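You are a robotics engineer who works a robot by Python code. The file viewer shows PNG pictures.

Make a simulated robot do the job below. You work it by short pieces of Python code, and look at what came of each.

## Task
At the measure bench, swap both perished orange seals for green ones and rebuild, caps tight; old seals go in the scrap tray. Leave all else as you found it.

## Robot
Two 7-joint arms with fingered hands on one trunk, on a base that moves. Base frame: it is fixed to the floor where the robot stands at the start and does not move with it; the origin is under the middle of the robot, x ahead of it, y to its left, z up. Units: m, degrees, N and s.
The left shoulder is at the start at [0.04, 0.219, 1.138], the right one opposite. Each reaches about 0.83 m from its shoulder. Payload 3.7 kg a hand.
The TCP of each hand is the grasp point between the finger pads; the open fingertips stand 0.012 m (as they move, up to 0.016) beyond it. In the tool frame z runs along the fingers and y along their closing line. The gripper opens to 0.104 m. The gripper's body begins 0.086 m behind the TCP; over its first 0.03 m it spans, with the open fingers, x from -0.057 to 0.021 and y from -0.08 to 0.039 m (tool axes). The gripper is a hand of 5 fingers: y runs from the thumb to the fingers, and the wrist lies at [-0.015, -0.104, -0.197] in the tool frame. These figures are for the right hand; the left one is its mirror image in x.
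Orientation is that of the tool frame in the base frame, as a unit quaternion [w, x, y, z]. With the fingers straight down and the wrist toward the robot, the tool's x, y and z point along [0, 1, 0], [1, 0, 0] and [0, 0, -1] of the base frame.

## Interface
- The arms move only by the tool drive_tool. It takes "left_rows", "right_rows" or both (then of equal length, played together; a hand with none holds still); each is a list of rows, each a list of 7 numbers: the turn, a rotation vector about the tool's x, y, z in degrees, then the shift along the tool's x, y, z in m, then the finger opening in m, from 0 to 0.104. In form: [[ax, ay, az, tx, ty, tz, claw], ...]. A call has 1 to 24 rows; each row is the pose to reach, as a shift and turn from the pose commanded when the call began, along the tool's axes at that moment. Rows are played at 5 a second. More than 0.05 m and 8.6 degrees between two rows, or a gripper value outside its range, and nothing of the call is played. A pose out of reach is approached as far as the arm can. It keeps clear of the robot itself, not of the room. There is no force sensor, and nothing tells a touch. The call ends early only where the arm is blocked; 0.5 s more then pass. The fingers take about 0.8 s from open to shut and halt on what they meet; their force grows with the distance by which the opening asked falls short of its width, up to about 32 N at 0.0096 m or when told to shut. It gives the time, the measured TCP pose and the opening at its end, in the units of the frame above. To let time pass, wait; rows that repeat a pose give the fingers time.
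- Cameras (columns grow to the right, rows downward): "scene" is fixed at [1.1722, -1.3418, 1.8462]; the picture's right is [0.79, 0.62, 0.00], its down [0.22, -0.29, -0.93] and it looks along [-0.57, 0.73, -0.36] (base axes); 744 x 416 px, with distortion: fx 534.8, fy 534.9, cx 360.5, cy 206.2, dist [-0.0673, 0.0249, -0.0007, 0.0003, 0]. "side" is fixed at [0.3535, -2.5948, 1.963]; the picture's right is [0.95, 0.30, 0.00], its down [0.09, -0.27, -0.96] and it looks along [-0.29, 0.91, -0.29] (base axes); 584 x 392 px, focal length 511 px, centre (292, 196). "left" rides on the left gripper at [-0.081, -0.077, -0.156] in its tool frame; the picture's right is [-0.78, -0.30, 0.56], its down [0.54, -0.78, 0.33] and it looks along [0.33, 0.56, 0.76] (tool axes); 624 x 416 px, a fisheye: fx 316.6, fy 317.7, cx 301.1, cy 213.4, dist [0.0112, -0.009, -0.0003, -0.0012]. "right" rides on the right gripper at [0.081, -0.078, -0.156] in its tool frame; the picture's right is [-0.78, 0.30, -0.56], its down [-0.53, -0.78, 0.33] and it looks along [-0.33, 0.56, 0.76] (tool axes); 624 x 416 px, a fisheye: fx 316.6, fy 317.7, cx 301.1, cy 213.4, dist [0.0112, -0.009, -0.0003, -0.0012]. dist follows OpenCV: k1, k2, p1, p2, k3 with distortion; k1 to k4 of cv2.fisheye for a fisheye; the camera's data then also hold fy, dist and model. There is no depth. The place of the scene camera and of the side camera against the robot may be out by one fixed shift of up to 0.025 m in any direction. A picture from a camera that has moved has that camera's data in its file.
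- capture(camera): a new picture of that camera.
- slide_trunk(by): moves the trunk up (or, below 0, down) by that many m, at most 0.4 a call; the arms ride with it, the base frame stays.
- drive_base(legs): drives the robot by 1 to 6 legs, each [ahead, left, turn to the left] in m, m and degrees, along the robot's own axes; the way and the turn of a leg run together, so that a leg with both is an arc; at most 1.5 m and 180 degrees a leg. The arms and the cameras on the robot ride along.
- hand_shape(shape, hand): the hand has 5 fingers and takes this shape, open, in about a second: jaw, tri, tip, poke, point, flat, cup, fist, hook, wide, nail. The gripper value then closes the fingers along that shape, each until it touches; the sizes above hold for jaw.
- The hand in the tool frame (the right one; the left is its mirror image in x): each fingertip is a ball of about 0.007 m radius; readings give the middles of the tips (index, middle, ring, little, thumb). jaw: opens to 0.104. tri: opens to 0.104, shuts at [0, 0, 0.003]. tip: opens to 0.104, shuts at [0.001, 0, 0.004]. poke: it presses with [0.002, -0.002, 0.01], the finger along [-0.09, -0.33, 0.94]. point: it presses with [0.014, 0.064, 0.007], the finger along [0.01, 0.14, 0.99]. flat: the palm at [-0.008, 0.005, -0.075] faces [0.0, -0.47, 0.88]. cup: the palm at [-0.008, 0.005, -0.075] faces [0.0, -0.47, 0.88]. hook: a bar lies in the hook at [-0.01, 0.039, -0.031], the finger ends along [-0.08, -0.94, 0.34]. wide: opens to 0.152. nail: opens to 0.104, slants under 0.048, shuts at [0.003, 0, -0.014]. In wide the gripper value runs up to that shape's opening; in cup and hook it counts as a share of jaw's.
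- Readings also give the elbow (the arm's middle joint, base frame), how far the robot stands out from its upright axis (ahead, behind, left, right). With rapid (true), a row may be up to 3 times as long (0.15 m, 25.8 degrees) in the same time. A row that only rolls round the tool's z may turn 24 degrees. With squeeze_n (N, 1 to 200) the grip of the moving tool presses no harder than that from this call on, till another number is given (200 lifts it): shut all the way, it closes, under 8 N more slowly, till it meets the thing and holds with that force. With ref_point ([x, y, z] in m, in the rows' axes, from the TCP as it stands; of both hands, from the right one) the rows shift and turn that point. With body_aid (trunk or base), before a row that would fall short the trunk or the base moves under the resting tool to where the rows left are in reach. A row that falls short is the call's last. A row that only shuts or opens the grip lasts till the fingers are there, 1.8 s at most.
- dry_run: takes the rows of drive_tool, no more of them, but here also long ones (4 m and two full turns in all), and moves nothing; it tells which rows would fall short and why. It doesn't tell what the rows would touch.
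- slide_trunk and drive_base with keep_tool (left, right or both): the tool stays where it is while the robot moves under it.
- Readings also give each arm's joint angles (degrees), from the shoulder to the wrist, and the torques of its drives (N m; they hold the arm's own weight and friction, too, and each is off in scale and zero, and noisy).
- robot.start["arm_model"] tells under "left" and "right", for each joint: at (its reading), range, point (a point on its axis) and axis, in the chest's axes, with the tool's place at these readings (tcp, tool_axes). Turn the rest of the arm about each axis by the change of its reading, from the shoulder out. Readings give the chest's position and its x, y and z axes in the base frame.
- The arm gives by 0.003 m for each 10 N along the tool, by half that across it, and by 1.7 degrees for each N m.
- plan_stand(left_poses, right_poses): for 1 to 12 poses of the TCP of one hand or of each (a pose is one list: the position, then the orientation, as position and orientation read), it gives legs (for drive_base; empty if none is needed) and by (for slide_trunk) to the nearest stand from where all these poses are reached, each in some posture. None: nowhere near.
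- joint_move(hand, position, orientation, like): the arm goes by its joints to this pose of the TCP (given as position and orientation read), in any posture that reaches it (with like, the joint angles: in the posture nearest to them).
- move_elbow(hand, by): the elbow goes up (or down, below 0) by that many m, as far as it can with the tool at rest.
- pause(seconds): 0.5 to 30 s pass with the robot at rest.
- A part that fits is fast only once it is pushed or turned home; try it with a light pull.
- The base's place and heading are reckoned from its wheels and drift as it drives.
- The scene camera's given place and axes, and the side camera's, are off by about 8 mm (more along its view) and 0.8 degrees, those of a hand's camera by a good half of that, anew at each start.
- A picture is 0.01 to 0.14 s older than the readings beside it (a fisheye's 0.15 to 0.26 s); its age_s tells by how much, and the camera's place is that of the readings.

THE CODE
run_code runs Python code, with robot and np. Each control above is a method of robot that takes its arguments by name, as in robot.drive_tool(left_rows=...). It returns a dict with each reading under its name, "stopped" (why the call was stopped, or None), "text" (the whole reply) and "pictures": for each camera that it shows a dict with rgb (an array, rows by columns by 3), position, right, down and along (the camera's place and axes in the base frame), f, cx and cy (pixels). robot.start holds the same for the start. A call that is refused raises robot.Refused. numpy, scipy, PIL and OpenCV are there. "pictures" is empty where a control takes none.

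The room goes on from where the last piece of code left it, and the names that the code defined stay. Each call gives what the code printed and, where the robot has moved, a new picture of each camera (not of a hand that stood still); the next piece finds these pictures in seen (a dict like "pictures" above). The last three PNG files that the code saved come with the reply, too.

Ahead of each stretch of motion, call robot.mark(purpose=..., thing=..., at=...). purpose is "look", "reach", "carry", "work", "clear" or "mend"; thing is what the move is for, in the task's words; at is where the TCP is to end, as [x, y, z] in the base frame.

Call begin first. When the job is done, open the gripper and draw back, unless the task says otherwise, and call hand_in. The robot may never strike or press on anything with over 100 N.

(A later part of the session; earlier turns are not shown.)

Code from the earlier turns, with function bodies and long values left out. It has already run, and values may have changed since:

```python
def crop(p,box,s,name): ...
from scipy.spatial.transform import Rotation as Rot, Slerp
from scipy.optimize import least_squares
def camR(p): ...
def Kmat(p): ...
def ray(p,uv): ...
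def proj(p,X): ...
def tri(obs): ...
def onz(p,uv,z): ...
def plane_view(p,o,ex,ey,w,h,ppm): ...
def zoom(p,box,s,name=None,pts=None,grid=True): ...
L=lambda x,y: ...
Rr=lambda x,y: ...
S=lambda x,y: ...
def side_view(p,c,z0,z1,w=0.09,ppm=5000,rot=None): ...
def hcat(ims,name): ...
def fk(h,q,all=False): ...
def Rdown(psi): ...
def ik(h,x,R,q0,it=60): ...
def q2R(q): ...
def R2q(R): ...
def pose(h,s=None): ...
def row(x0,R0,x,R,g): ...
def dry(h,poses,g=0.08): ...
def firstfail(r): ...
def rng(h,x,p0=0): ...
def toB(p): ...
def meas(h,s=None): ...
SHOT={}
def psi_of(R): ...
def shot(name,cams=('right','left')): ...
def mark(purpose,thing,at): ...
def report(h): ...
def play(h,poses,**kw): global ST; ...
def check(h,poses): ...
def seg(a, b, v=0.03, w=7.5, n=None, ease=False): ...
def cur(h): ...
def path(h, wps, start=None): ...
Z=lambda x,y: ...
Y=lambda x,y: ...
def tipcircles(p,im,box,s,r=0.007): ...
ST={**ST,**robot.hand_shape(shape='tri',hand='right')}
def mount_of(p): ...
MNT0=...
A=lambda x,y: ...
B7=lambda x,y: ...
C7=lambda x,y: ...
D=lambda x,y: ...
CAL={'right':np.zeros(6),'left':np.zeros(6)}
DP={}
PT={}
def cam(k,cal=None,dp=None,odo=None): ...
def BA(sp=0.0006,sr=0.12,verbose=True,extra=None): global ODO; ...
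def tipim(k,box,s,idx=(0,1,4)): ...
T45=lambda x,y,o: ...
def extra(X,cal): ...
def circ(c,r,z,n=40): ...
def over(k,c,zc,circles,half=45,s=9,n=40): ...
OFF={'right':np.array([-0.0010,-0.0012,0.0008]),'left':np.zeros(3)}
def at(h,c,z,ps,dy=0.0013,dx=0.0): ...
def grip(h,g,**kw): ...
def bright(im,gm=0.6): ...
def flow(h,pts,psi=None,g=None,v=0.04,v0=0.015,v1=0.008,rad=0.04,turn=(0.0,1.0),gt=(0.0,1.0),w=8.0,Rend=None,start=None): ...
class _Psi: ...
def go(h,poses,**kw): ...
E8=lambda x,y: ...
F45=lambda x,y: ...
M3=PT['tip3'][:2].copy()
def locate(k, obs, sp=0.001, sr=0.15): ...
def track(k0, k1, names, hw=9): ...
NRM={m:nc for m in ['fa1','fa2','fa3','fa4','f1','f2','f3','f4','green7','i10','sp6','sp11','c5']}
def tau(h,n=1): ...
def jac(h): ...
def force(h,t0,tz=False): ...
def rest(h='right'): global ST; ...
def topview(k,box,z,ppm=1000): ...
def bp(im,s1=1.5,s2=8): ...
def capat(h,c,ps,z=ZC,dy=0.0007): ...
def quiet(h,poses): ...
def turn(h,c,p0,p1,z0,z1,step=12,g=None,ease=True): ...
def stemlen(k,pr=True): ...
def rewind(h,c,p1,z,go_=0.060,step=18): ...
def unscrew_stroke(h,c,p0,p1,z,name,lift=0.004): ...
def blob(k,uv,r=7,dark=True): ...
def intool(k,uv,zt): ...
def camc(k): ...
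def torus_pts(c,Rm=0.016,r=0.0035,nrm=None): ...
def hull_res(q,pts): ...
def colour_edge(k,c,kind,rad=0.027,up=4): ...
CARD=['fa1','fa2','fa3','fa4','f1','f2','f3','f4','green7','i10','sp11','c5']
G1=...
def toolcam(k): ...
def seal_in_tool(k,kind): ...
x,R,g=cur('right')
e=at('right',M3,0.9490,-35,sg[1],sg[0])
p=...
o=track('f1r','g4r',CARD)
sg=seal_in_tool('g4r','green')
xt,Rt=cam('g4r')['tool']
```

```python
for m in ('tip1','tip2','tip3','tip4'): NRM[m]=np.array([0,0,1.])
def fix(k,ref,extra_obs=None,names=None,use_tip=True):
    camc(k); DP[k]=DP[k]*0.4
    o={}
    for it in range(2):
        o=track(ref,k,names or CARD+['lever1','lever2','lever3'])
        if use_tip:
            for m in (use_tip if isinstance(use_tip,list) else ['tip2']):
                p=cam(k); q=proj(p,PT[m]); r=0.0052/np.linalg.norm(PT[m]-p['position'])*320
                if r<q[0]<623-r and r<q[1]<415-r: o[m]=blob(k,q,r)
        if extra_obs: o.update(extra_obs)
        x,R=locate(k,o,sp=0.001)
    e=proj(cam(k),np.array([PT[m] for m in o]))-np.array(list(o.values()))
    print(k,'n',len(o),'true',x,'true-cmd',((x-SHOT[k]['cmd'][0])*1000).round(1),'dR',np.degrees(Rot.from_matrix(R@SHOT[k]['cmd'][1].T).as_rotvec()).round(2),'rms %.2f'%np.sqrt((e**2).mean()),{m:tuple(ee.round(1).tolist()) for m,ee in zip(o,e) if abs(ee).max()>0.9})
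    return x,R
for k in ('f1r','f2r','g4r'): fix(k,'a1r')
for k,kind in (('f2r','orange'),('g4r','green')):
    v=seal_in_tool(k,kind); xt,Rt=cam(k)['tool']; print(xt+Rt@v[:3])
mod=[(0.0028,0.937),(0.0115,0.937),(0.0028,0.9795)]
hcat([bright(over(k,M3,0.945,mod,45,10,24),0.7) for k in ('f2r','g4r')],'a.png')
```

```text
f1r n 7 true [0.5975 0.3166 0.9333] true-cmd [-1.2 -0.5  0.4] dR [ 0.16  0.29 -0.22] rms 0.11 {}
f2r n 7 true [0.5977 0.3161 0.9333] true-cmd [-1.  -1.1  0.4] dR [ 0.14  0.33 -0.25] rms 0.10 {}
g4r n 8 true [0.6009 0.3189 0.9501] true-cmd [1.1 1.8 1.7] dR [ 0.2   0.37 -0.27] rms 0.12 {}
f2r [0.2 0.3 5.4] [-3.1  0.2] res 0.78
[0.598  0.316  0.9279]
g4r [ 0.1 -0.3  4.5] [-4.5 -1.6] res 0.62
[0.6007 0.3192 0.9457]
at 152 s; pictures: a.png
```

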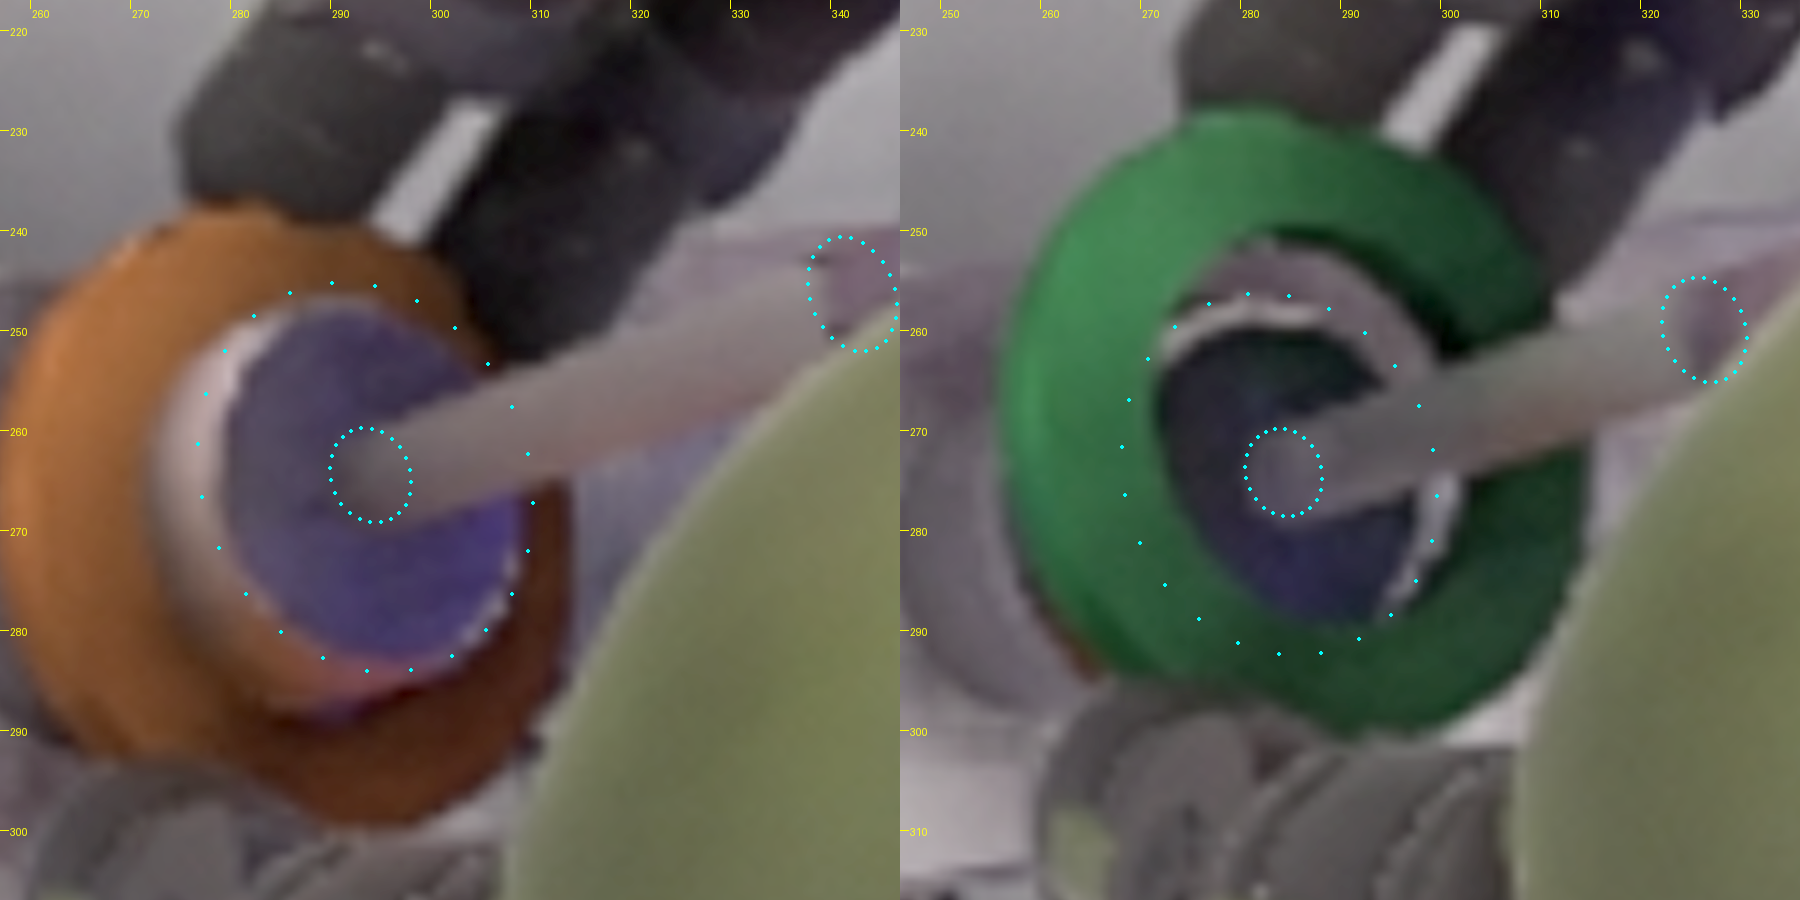

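```python
x,R,g=cur('right'); d=np.array([-0.0024,-0.0033,0]); t0=tau('right')
mark('work','press the green seal home on its boss',x+d-[0,0,0.018])
play('right',[(x+d*0.7-[0,0,0.0007],R,g)]+[(x+d-[0,0,z],R,g) for z in (0.002,0.005,0.008,0.011,0.014,0.017,0.018)]); rest(); print(force('right',t0)); shot('g5',['right'])
fix('g5r','a1r'); v=seal_in_tool('g5r','green'); xt,Rt=cam('g5r')['tool']; print(xt+Rt@v[:3])
hcat([bright(zoom(SHOT[k_],(230,215,330,320),9),0.7) for k_ in ('f2r','g5r')],'a.png')
```

```text
right t 153.3 stopped None meas [0.5974 0.3135 0.9341] psi -35.2 d(mm) [ 0.1 -0.3  3.7] dR [ 0.29 -0.14 -0.21] gap 0.0284
  q [113.6, 23.4, -120.5, 104.3, -108.5, 79.7, -62.7] tau [9.31, 0.12, 1.88, -1.02, -0.1, 0.53, -0.04] chest z 1.1358
right t 153.8 stopped None meas [0.5979 0.3137 0.9339] psi -35.2 d(mm) [ 0.6 -0.1  3.5] dR [ 0.22 -0.29 -0.21] gap 0.0278
  q [113.6, 23.3, -120.5, 104.2, -108.6, 79.7, -62.6] tau [9.32, 0.08, 1.85, -0.65, 0.16, 0.56, -0.08] chest z 1.1358
[1.99 0.86 5.38]
g5r n 7 true [0.5978 0.3148 0.9339] true-cmd [0.4 1.  3.5] dR [ 0.3  -0.27 -0.26] rms 0.12 {}
g5r [ 0.6 -0.7 -1.5] [-10.6  22.9] res 0.56
[0.5975 0.3156 0.9354]
at 154 s; pictures: scene, right, side, a.png
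```

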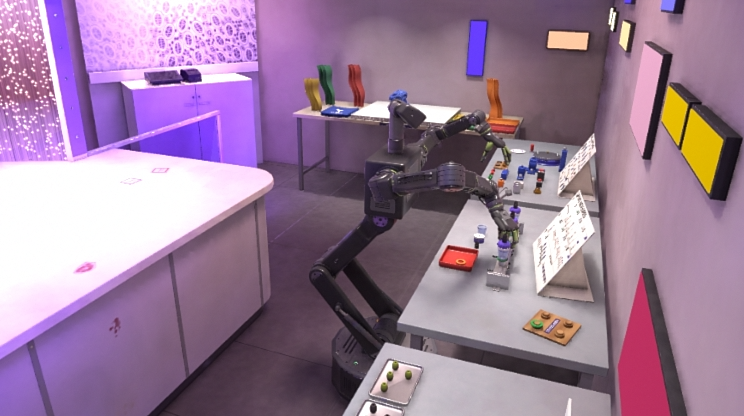

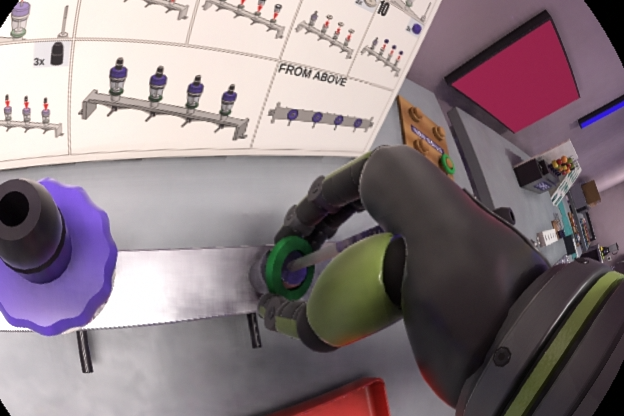

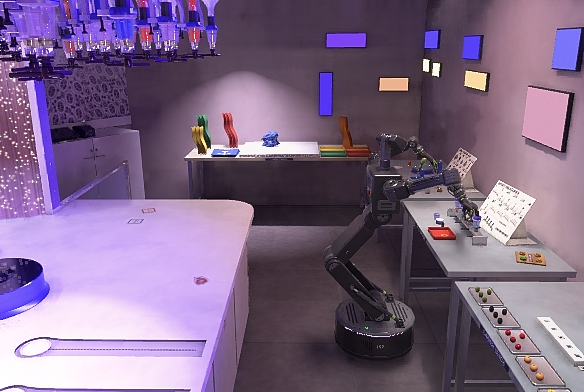

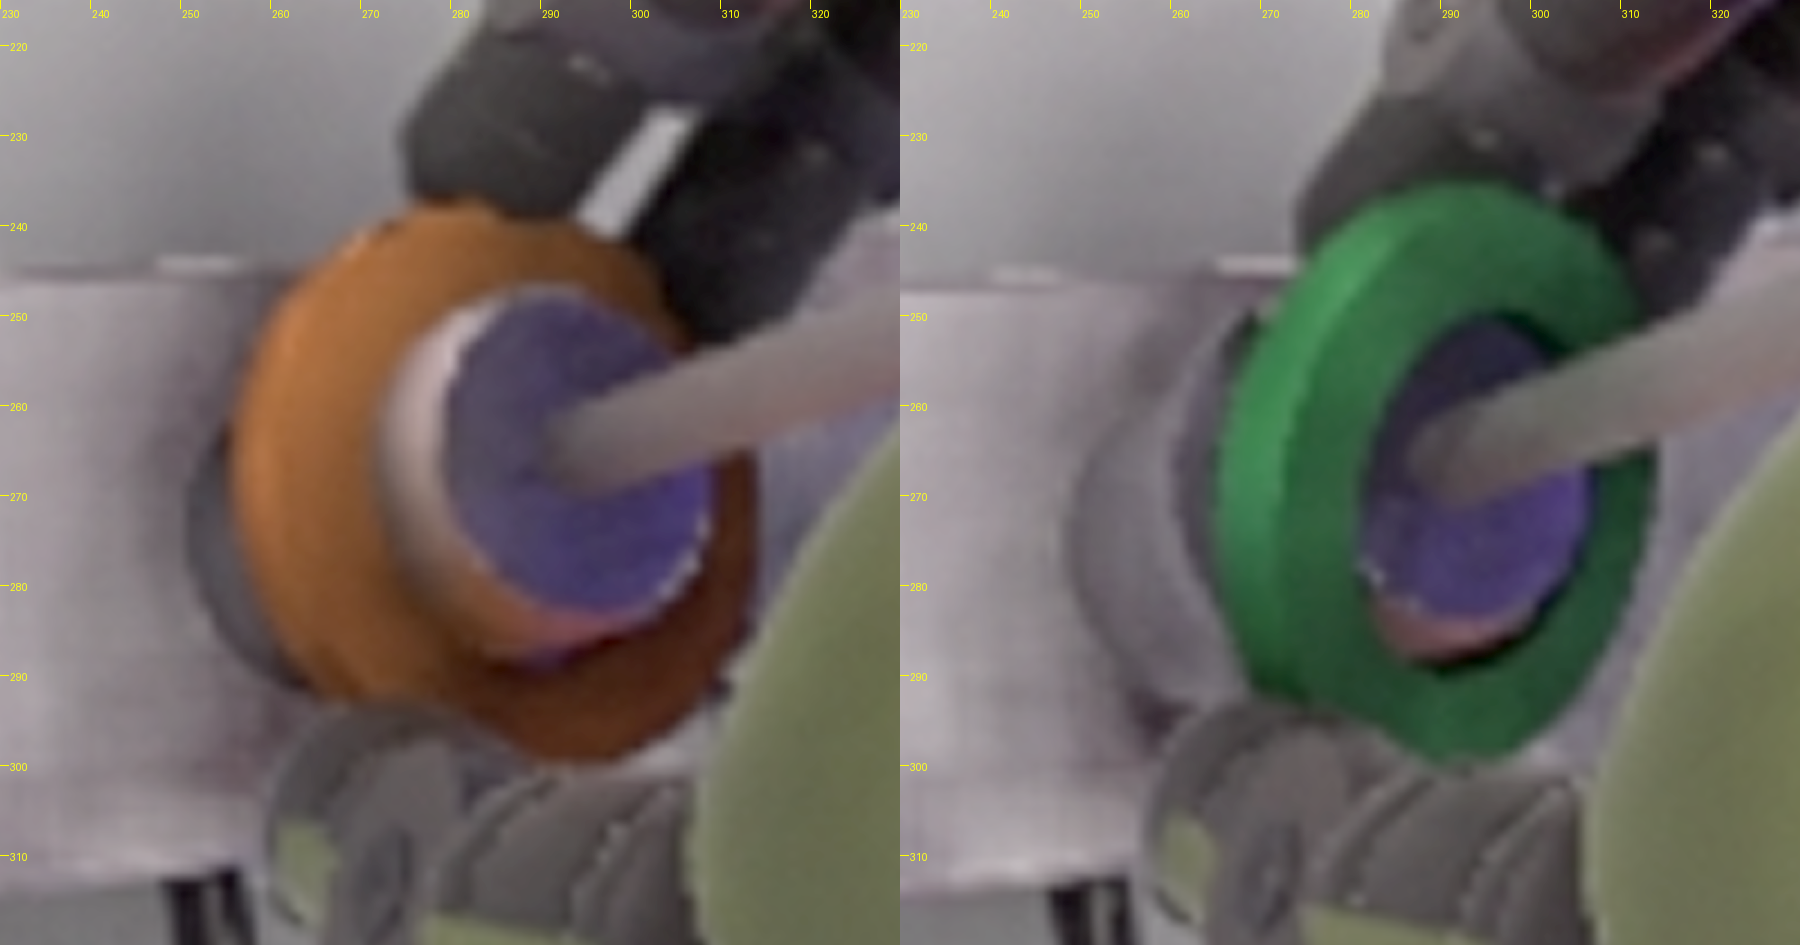

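```python
print(ST['right_fingertips'])
x,R,g=cur('right'); mark('mend','green seal, tipped on the boss',x+[0,0,0.025])
play('right',[(x+[0,0,d],R,g) for d in (0.003,0.007,0.012,0.018,0.023,0.025)]); rest(); shot('g6',['right']); print(ST['right_fingertips'])
fix('g6r','a1r'); v=seal_in_tool('g6r','green')
hcat([bright(zoom(SHOT[k_],(230,215,330,320),9),0.7) for k_ in ('g5r','g6r')],'a.png')
```

```text
[[0.0085, 0.0161, 0.0036], [-0.0086, 0.0212, 0.0028], [-0.0254, -0.0033, -0.0646], [-0.0365, -0.0054, -0.071], [0.0008, -0.0246, 0.0032]]
right t 155.5 stopped None meas [0.5965 0.3149 0.9551] psi -35.2 d(mm) [-0.8  1.1 -0.3] dR [ 0.18  0.18 -0.21] gap 0.0131
  q [115.6, 23.8, -119.1, 104.2, -105.9, 81.1, -64.8] tau [13.95, 0.96, 3.75, -2.77, -2.46, 0.74, 0.11] chest z 1.1357
right t 156.0 stopped None meas [0.5969 0.3152 0.9552] psi -35.2 d(mm) [-0.4  1.4 -0.2] dR [ 0.11  0.04 -0.21] gap 0.0094
  q [115.6, 23.8, -119.1, 104.2, -106.0, 81.1, -64.8] tau [13.96, 1.75, 3.59, -2.42, -2.34, 0.84, 0.12] chest z 1.1357
[[0.0084, 0.0072, 0.0033], [-0.0087, 0.0071, 0.0009], [-0.0254, -0.0033, -0.0646], [-0.0365, -0.0054, -0.071], [0.0004, -0.0107, 0.0009]]
g6r n 8 true [0.5965 0.315  0.9542] true-cmd [-0.9  1.2 -1.2] dR [ 0.19  0.43 -0.21] rms 0.14 {}
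g6r [ -0.7   8.8 -12.2] [-33.4  31.7] res 1.08
at 156 s; pictures: scene, right, side, a.png
```

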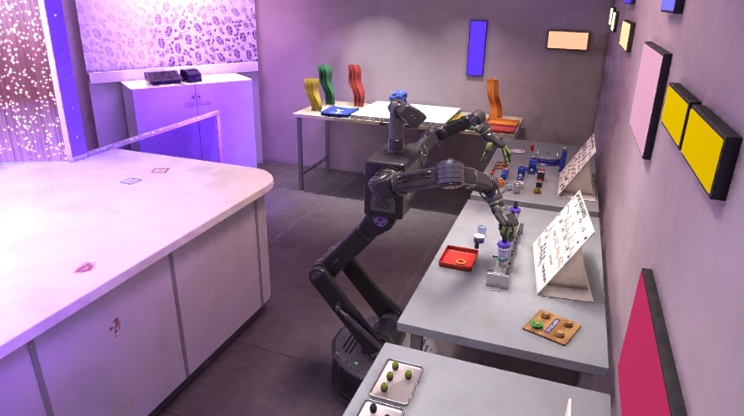

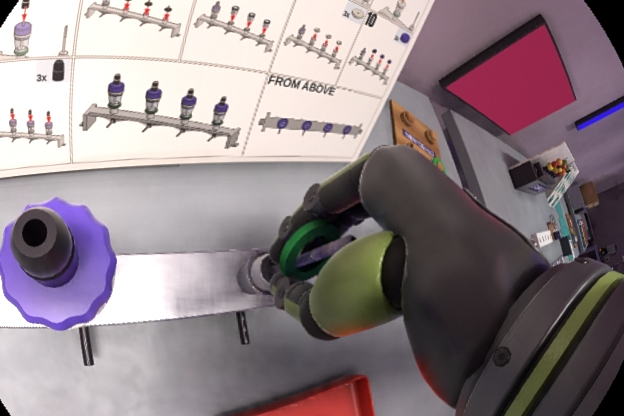

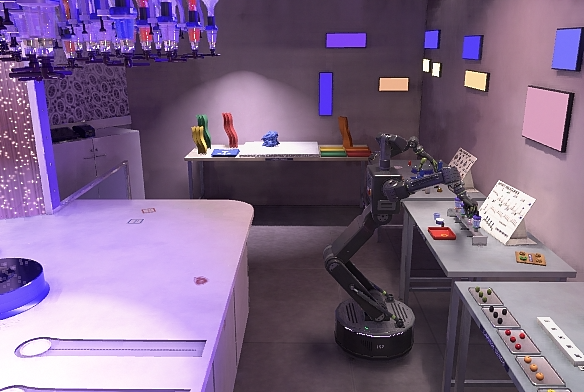

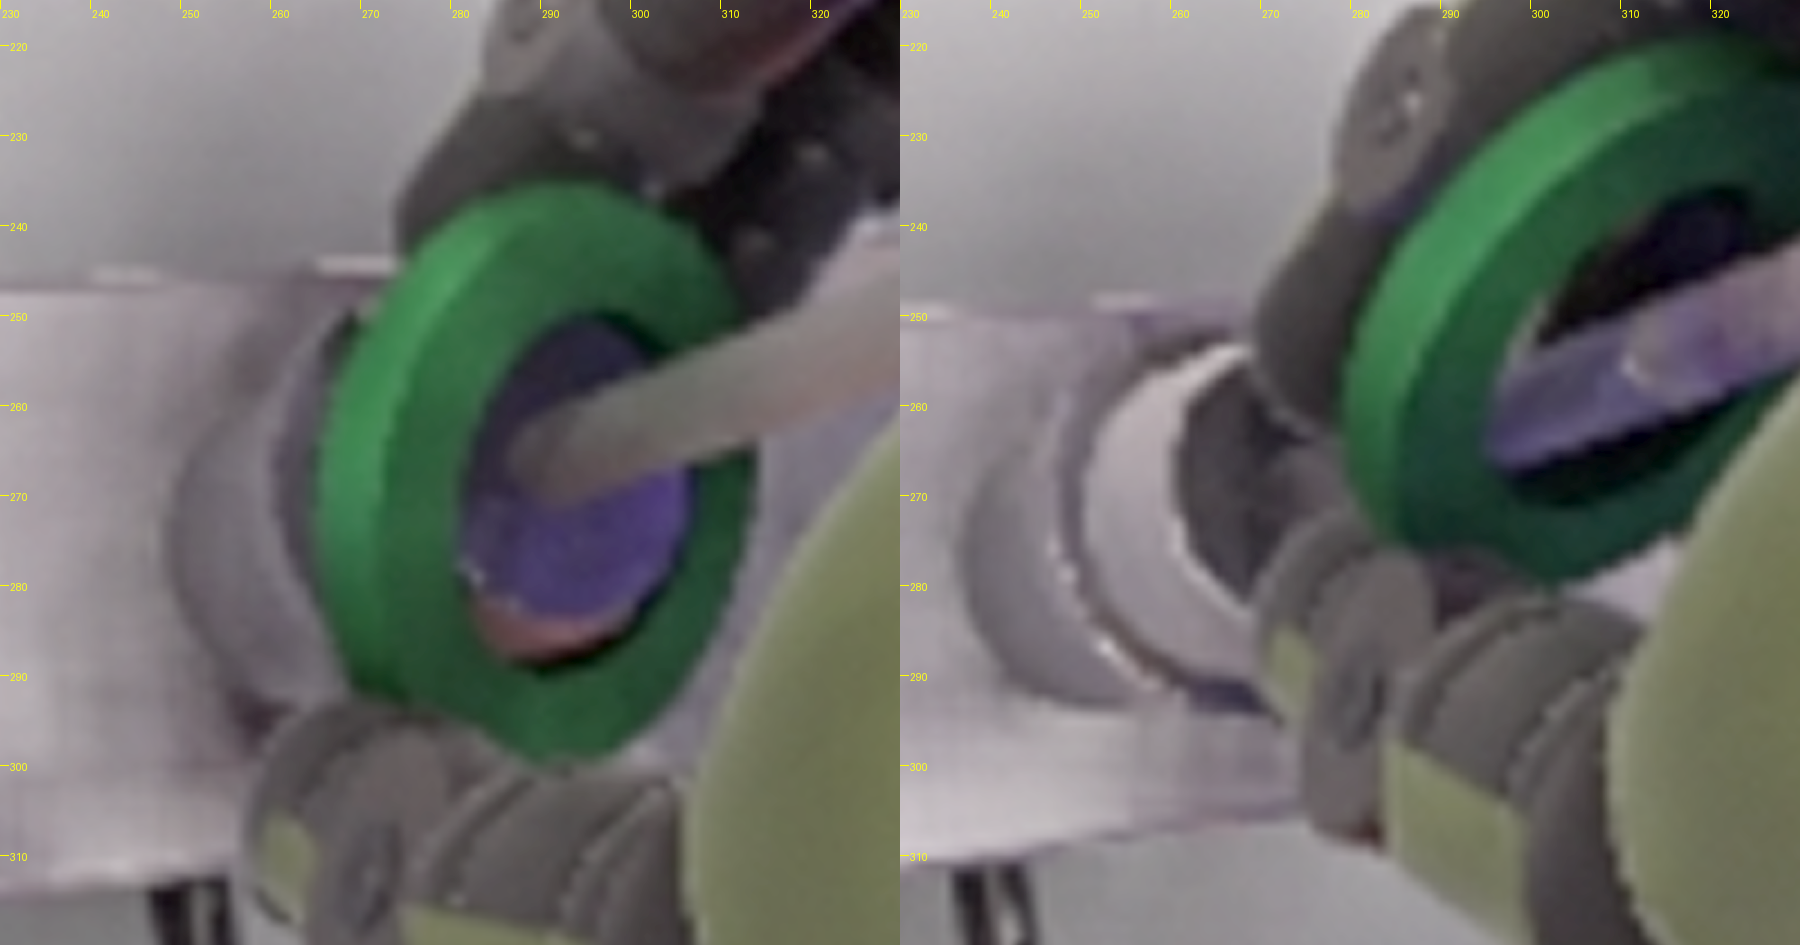

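```python
x,R,g=cur('right'); x=x+[0.0012,0.0006,0]
mark('mend','green seal, let it settle on the boss',x-[0,0,0.008])
play('right',[(x-[0,0,dz],R,gg) for dz,gg in ((0,0.014),(0,0.019),(0.001,0.024),(0.003,0.028),(0.005,0.032),(0.007,0.036),(0.008,0.041),(0.008,0.048),(0.008,0.056))]); rest(); shot('g7',['right'])
fix('g7r','a1r')
hcat([bright(zoom(SHOT[k_],(230,215,330,320),9),0.7) for k_ in ('g7r',)],'a.png')
```

```text
right t 159.0 stopped None meas [0.5999 0.315  0.9475] psi -35.4 d(mm) [1.4 0.6 0.1] dR [ 0.11  0.04 -0.37] gap 0.0551
  q [114.8, 23.6, -119.4, 103.9, -106.9, 80.7, -64.3] tau [12.04, -0.35, 3.69, -1.57, -1.0, 0.45, 0.07] chest z 1.1357
right t 159.5 stopped None meas [0.5999 0.3151 0.9473] psi -35.4 d(mm) [ 1.4  0.7 -0.1] dR [ 0.11  0.04 -0.37] gap 0.0551
  q [114.8, 23.6, -119.4, 103.9, -106.9, 80.7, -64.3] tau [12.34, -0.14, 3.58, -1.43, -1.05, 0.38, 0.03] chest z 1.1357
g7r n 8 true [0.5984 0.3142 0.9469] true-cmd [-0.1 -0.2 -0.5] dR [ 0.22  0.33 -0.32] rms 0.15 {}
at 159 s; pictures: scene, right, side, a.png
```

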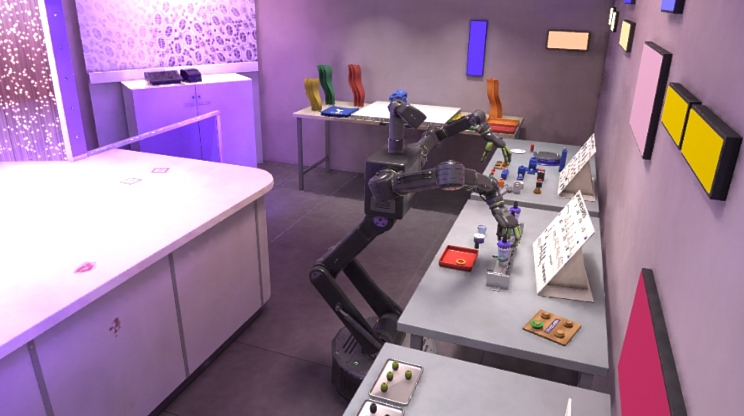

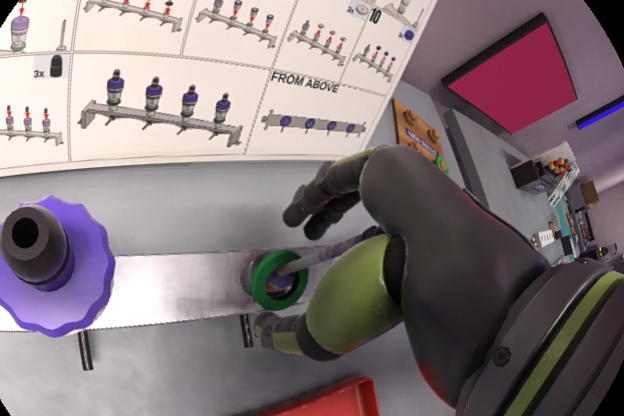

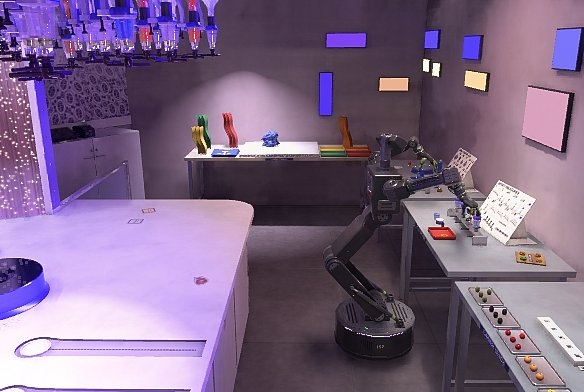

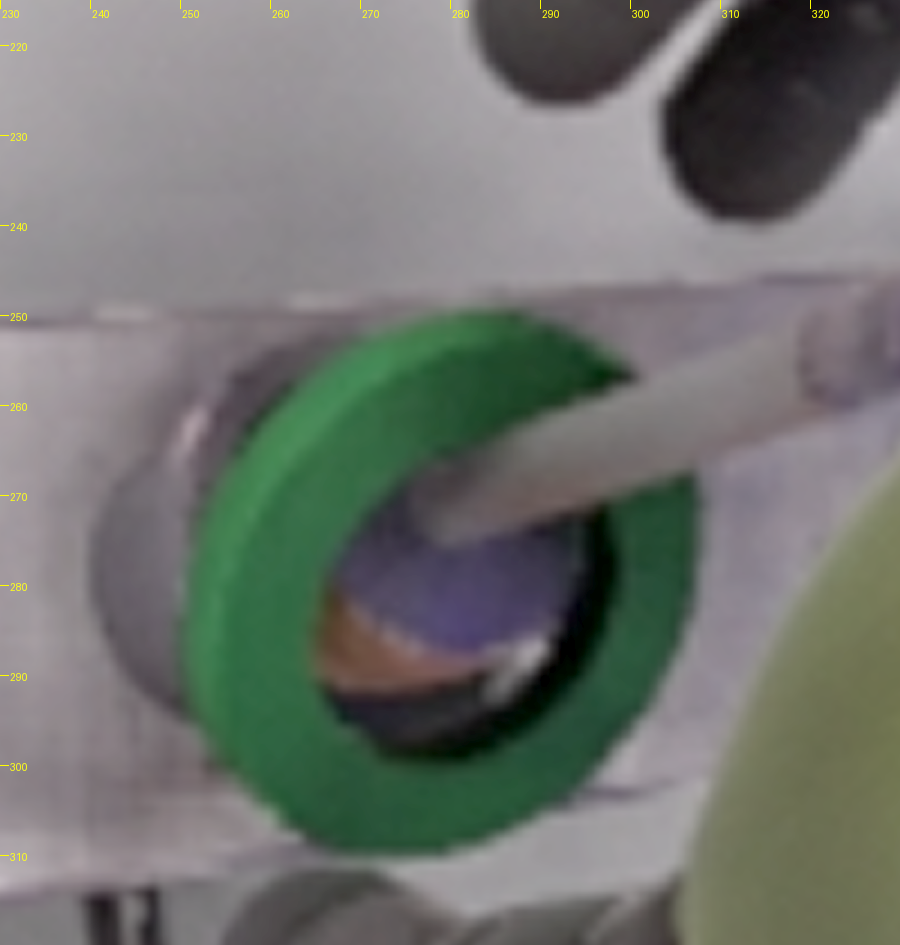

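```python
def washer(ro=0.0197,t=0.006,rc=0.002,n=72):
    a=np.linspace(0,2*np.pi,n,endpoint=False)[:,None]; b=np.linspace(0,np.pi/2,4)
    rr=np.r_[ro-rc+rc*np.cos(b),ro-rc+rc*np.cos(b)][None]; zz=np.r_[t/2-rc+rc*np.sin(b),-(t/2-rc+rc*np.sin(b))][None]
    return np.stack([rr*np.cos(a),rr*np.sin(a),zz+0*a],-1).reshape(-1,3)
Es={k:colour_edge(k,c,kd) for k,c,kd in (('g1r',G1,'green'),('f1r',np.r_[M3,0.928],'orange'))}
E2=colour_edge('a6r',np.r_[PT['tip2'][:2],0.928],'green'); E3=colour_edge('a6r',np.r_[M3,0.928],'orange')
def f(v):
    W=washer(*v[:3])
    return np.r_[hull_res(proj(cam('g1r'),W+v[3:6]),Es['g1r']),hull_res(proj(cam('a6r'),W+v[6:9]),E2),(v[5]-0.866)/0.0003,(v[6]-PT['tip2'][0])/0.0002]
s=least_squares(f,np.r_[0.0197,0.006,0.002,G1,PT['tip2'][:2],0.928],loss='soft_l1',f_scale=0.3,x_scale=0.001); print(s.x,np.std(s.fun))
WSH=washer(*s.x[:3]); WP=s.x[:3]
def seal_world(k,c0,r0=(0,0),kind='green',zs=0.003):
    E=colour_edge(k,c0,kind); p=cam(k)
    f=lambda v:np.r_[hull_res(proj(p,WSH@Rot.from_rotvec([v[3],v[4],0]).as_matrix().T+v[:3]),E)/0.9,(v[2]-c0[2])/zs]
    s=least_squares(f,np.r_[c0,r0],loss='soft_l1',f_scale=0.3,x_scale=[0.001]*3+[0.02]*2); Rm=Rot.from_rotvec([*s.x[3:],0]).as_matrix(); nz=Rm[:,2]
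    print(k,'centre',s.x[:3],'off(mm)',((s.x[:2]-c0[:2])*1000).round(1),'tilt %.1f'%np.degrees(np.arccos(nz[2])),'high side azimuth %.0f'%np.degrees(np.arctan2(-nz[1],-nz[0])),'res %.2f'%np.std(s.fun[:-1])); return s.x[:3],Rm
seal_world('g1r',G1); seal_world('f1r',np.r_[M3,0.928],kind='orange'); seal_world('g4r',np.r_[M3,0.945]); seal_world('g5r',np.r_[M3,0.935],(0.2,-0.2))
c,Rm=seal_world('g7r',np.r_[M3,0.935],(0.2,-0.3))
pts=np.r_[circ([0,0],0.018,0.003)@Rm.T+c,circ([0,0],0.0125,0.003)@Rm.T+c,circ(M3,0.0117,0.937)]
bright(zoom(cam('g7r'),(230,235,320,320),11,pts=pts),0.7).save('a.png')
```

```text
[ 0.0193  0.0071  0.0029  0.7677 -0.0323  0.8662  0.602   0.436   0.9292] 0.20950529702836249
g1r centre [ 0.7677 -0.0322  0.8664] off(mm) [-0.1  0.4] tilt 0.7 high side azimuth -170 res 0.14
f1r centre [0.5983 0.3167 0.9282] off(mm) [-0.6  0.8] tilt 0.6 high side azimuth -92 res 0.33
g4r centre [0.6004 0.3209 0.9482] off(mm) [1.5 4.9] tilt 2.7 high side azimuth -37 res 0.61
g5r centre [0.5975 0.3164 0.9367] off(mm) [-1.4  0.5] tilt 26.1 high side azimuth 31 res 0.52
g7r centre [0.5929 0.3166 0.9355] off(mm) [-6.   0.7] tilt 30.1 high side azimuth -5 res 0.26
at 159 s; pictures: a.png
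```

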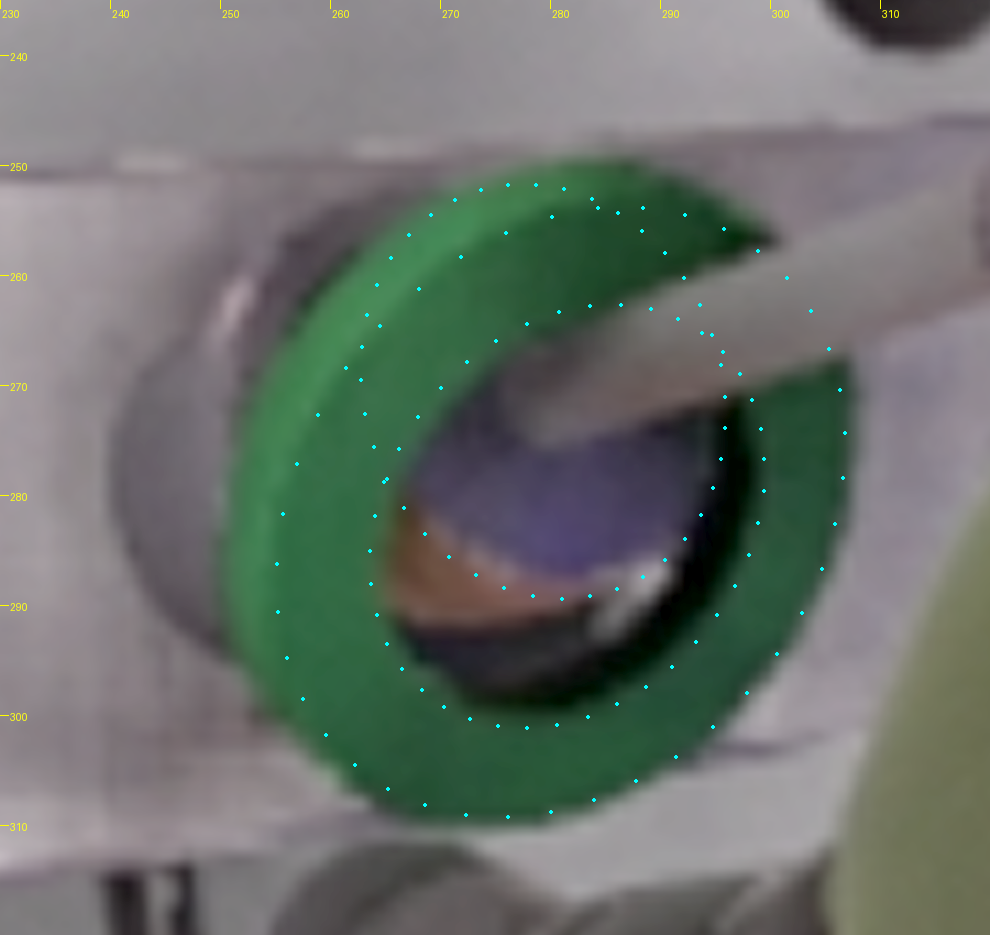

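```python
OFF['right']=np.array([0.0,0.0,0.0])
def finger_pose(xf,zb,ps=-5,sep=0.0178):
    R=Rdown(ps); return np.r_[M3,zb+0.004]+R[:,1]*(xf-sep)-OFF['right'],R
e,R1=finger_pose(0.0075,0.9575)
mark('mend','green seal, press its high side over the boss',e)
x,R,g=cur('right')
p=seg((x,R,g),(np.r_[(x[:2]+e[:2])/2,0.964],Rdown(-15),0.05),n=3)
p+=seg(p[-1],(e+[0,0,0.004],R1,0.03),n=2)+[(e+[0,0,0.002],R1,0.024),(e,R1,0.0215)]
go('right',p,squeeze_n=20); rest(); shot('g8',['right']); xt,Rt=fix('g8r','a1r'); print([(xt+Rt@np.array(ST['right_fingertips'][i])-np.r_[M3,0]) for i in (0,1,4)])
c,Rm=seal_world('g8r',np.r_[M3,0.9355],(0.0,-0.5))
bright(zoom(cam('g8r'),(230,215,330,320),9),0.7).save('a.png')
```

```text
right t 161.4 stopped None meas [0.5881 0.3147 0.961 ] psi -5.5 d(mm) [-0.6 -2.1 -0.5] dR [-0.16  0.03 -0.46] gap 0.0228
  q [117.0, 34.4, -118.7, 112.4, -113.1, 65.5, -90.2] tau [11.22, -0.71, 3.82, -1.29, -0.82, 0.19, 0.03] chest z 1.1357
right t 161.9 stopped None meas [0.5875 0.3144 0.961 ] psi -5.5 d(mm) [-1.1 -2.4 -0.5] dR [-0.16  0.03 -0.46] gap 0.0205
  q [117.0, 34.4, -118.7, 112.4, -113.0, 65.5, -90.2] tau [11.58, -0.93, 3.97, -1.52, -1.05, 0.04, 0.0] chest z 1.1357
g8r n 9 true [0.5876 0.3155 0.9612] true-cmd [-1.  -1.3 -0.3] dR [-0.14  0.1  -0.36] rms 0.21 {}
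[array([0.0075, 0.0061, 0.9574]), array([ 0.0046, -0.0109,  0.9582]), array([-0.0301,  0.0013,  0.9582])]
g8r centre [0.5925 0.3165 0.9354] off(mm) [-6.4  0.6] tilt 31.2 high side azimuth -11 res 0.64
at 162 s; pictures: scene, right, side, a.png
```

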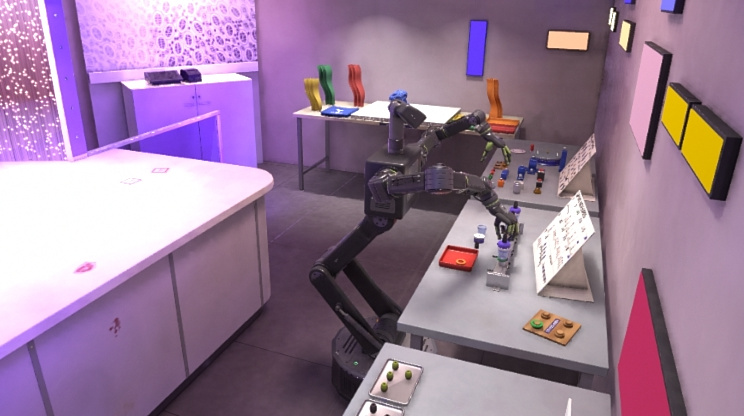

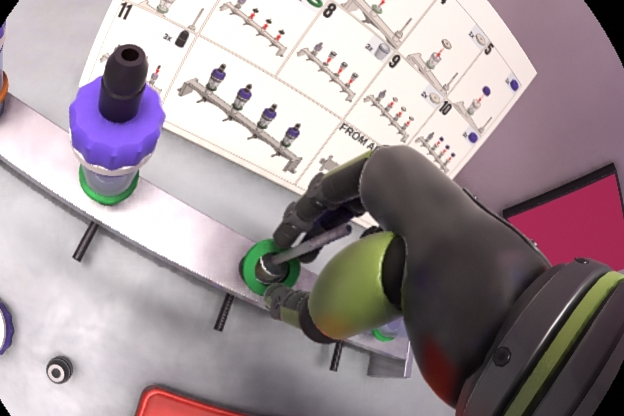

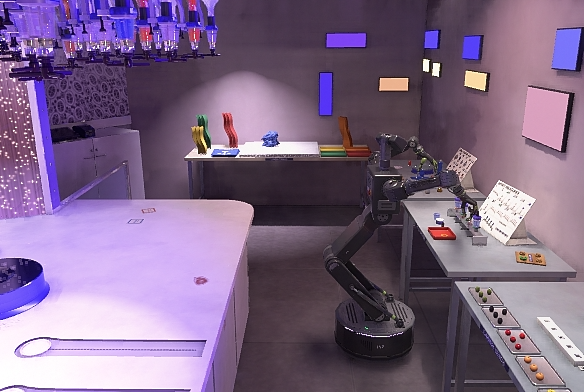

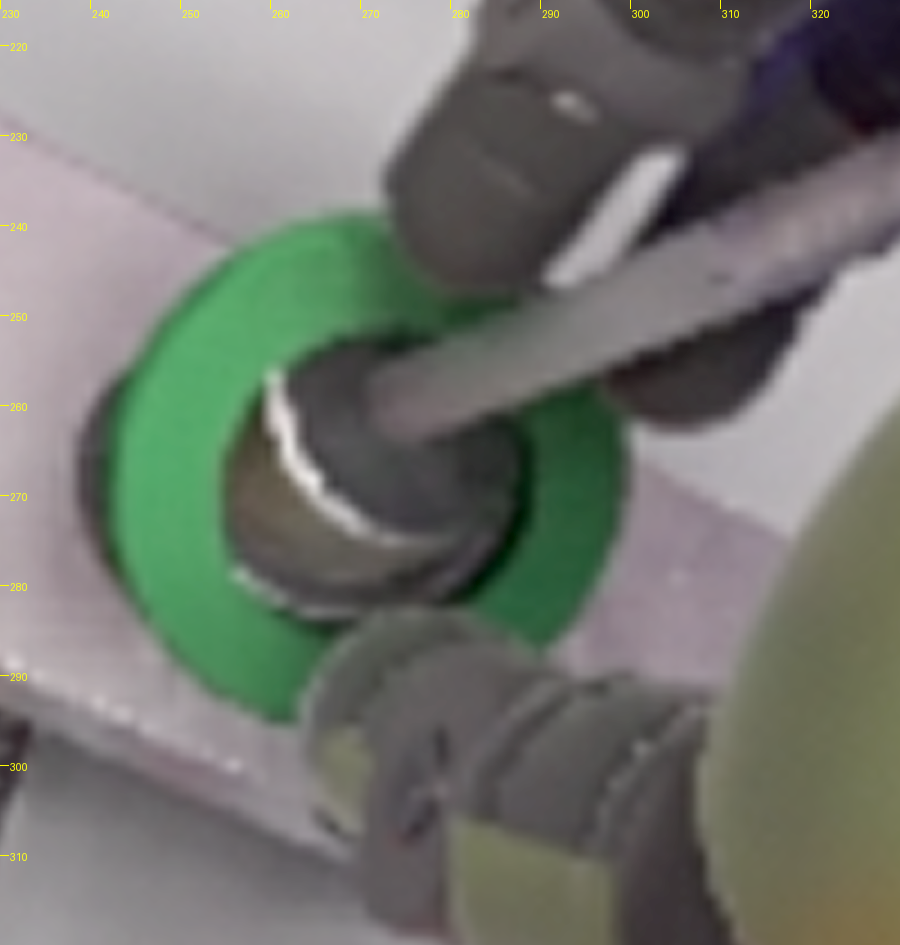

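```python
x,R,g=cur('right'); t0=tau('right'); XM=x.copy()
play('right',[(x+np.array(d)/1000,R,g) for d in ((0.5,2,-3),(1,2,-5.5),(2.5,1.9,-6.3),(4.2,1.7,-6.5),(6,1.5,-6.6),(7.8,1.2,-7),(9.2,1.1,-8))]); rest(); print(force('right',t0)); shot('g9',['right']); xt,Rt=fix('g9r','a1r'); print([(xt+Rt@np.array(ST['right_fingertips'][i])-np.r_[M3,0]) for i in (0,1,4)])
c,Rm=seal_world('g9r',np.r_[M3,0.9365],(0.0,-0.3))
bright(zoom(cam('g9r'),(230,215,330,320),9),0.7).save('a.png')
```

```text
right t 163.8 stopped None meas [0.5962 0.317  0.9556] psi -5.5 d(mm) [-1.6 -0.9  2.1] dR [-0.16  0.03 -0.46] gap 0.0208
  q [116.3, 33.0, -119.7, 110.2, -113.3, 64.0, -90.3] tau [10.8, -0.13, 3.38, -1.4, -1.03, 0.11, -0.04] chest z 1.1359
right t 164.3 stopped None meas [0.5962 0.317  0.9558] psi -5.5 d(mm) [-1.6 -0.9  2.3] dR [-0.16  0.03 -0.46] gap 0.0212
  q [116.3, 33.0, -119.7, 110.2, -113.3, 64.0, -90.4] tau [10.82, -0.19, 3.29, -1.34, -0.91, 0.14, -0.01] chest z 1.1359
[-0.02  0.51  1.55]
g9r n 9 true [0.5964 0.3182 0.9555] true-cmd [-1.4  0.2  2. ] dR [-0.07  0.07 -0.32] rms 0.26 {}
[array([0.0163, 0.0087, 0.9516]), array([ 0.0137, -0.0079,  0.9515]), array([-0.0213,  0.0039,  0.9524])]
g9r centre [0.5925 0.3159 0.9387] off(mm) [-6.4 -0.1] tilt 3.9 high side azimuth 12 res 0.35
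at 164 s; pictures: scene, right, side, a.png
```

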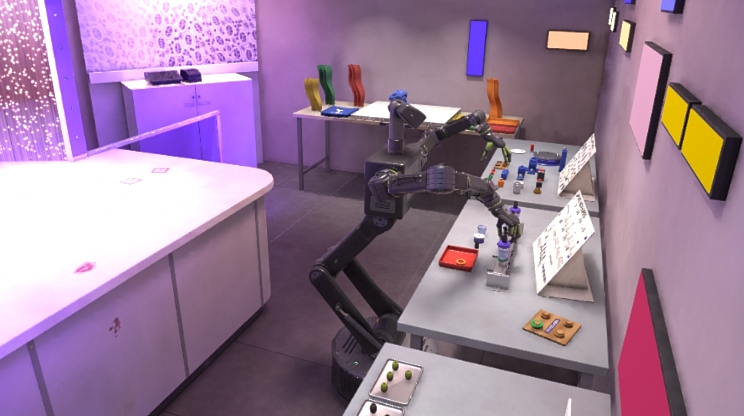

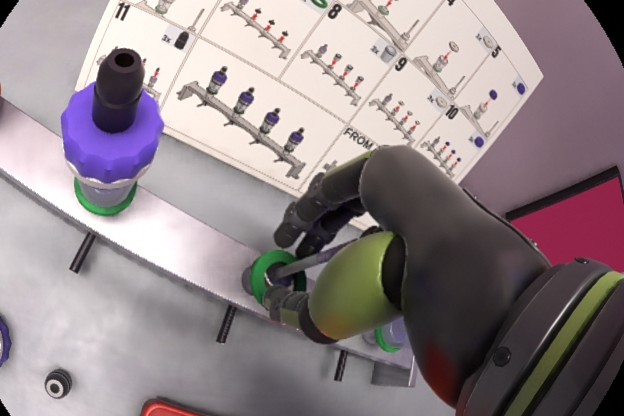

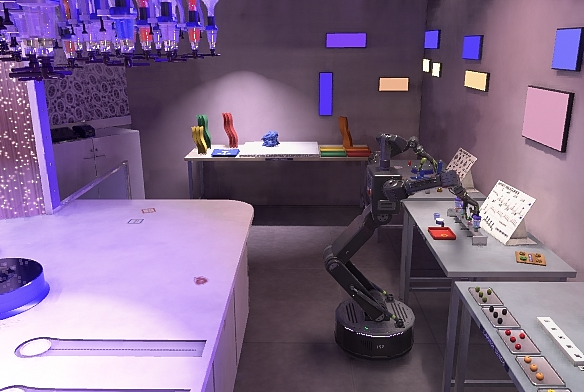

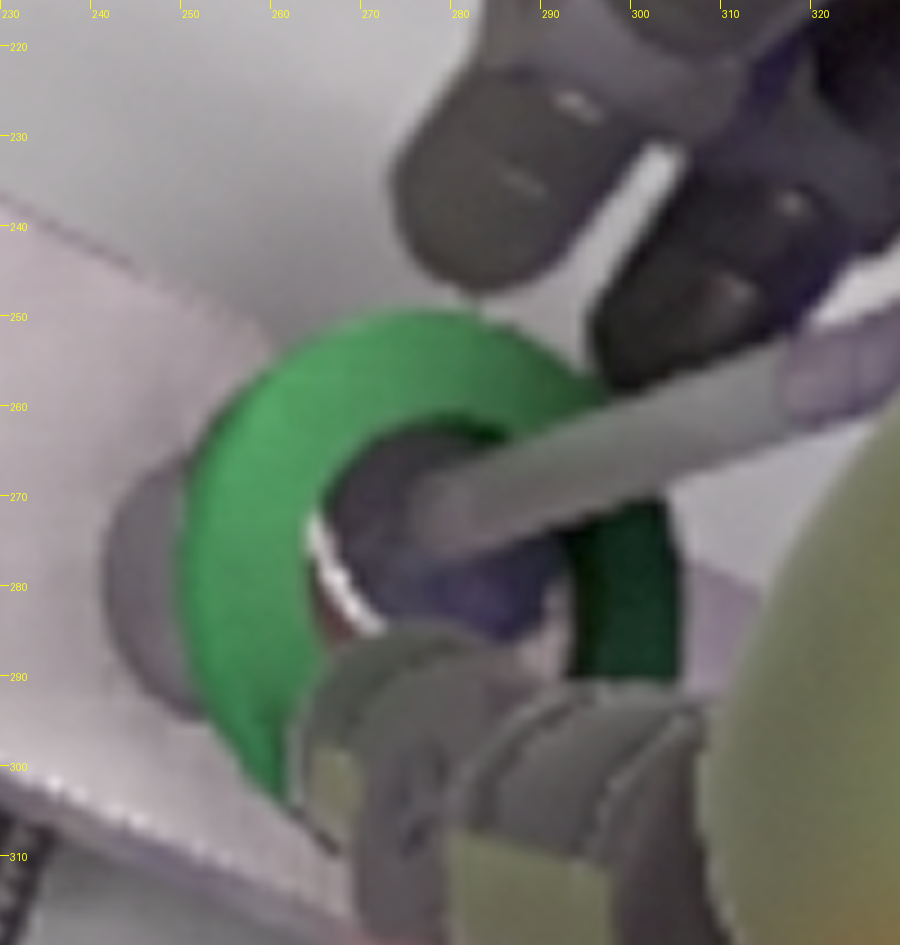

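```python
for z in (0.9395,0.9405,0.9415): c,Rm=seal_world('g9r',np.r_[M3,z],(0.0,0.0),zs=0.0001)
c,Rm=seal_world('g9r',np.r_[M3,0.9405],(0.0,0.0),zs=0.0001)
pts=np.r_[circ([0,0],0.0193,0.0)@Rm.T+c,circ([0,0],0.0125,0.003)@Rm.T+c,circ(M3,0.0117,0.937,20)]
bright(zoom(cam('g9r'),(230,235,320,320),11,pts=pts),0.6).save('a.png')
```

```text
g9r centre [0.5921 0.3162 0.9395] off(mm) [-6.8  0.3] tilt 3.4 high side azimuth 22 res 0.35
g9r centre [0.5917 0.3166 0.9405] off(mm) [-7.2  0.7] tilt 3.0 high side azimuth 37 res 0.37
g9r centre [0.5913 0.317  0.9415] off(mm) [-7.6  1.1] tilt 3.0 high side azimuth 54 res 0.38
g9r centre [0.5917 0.3166 0.9405] off(mm) [-7.2  0.7] tilt 3.0 high side azimuth 37 res 0.37
at 164 s; pictures: a.png
```

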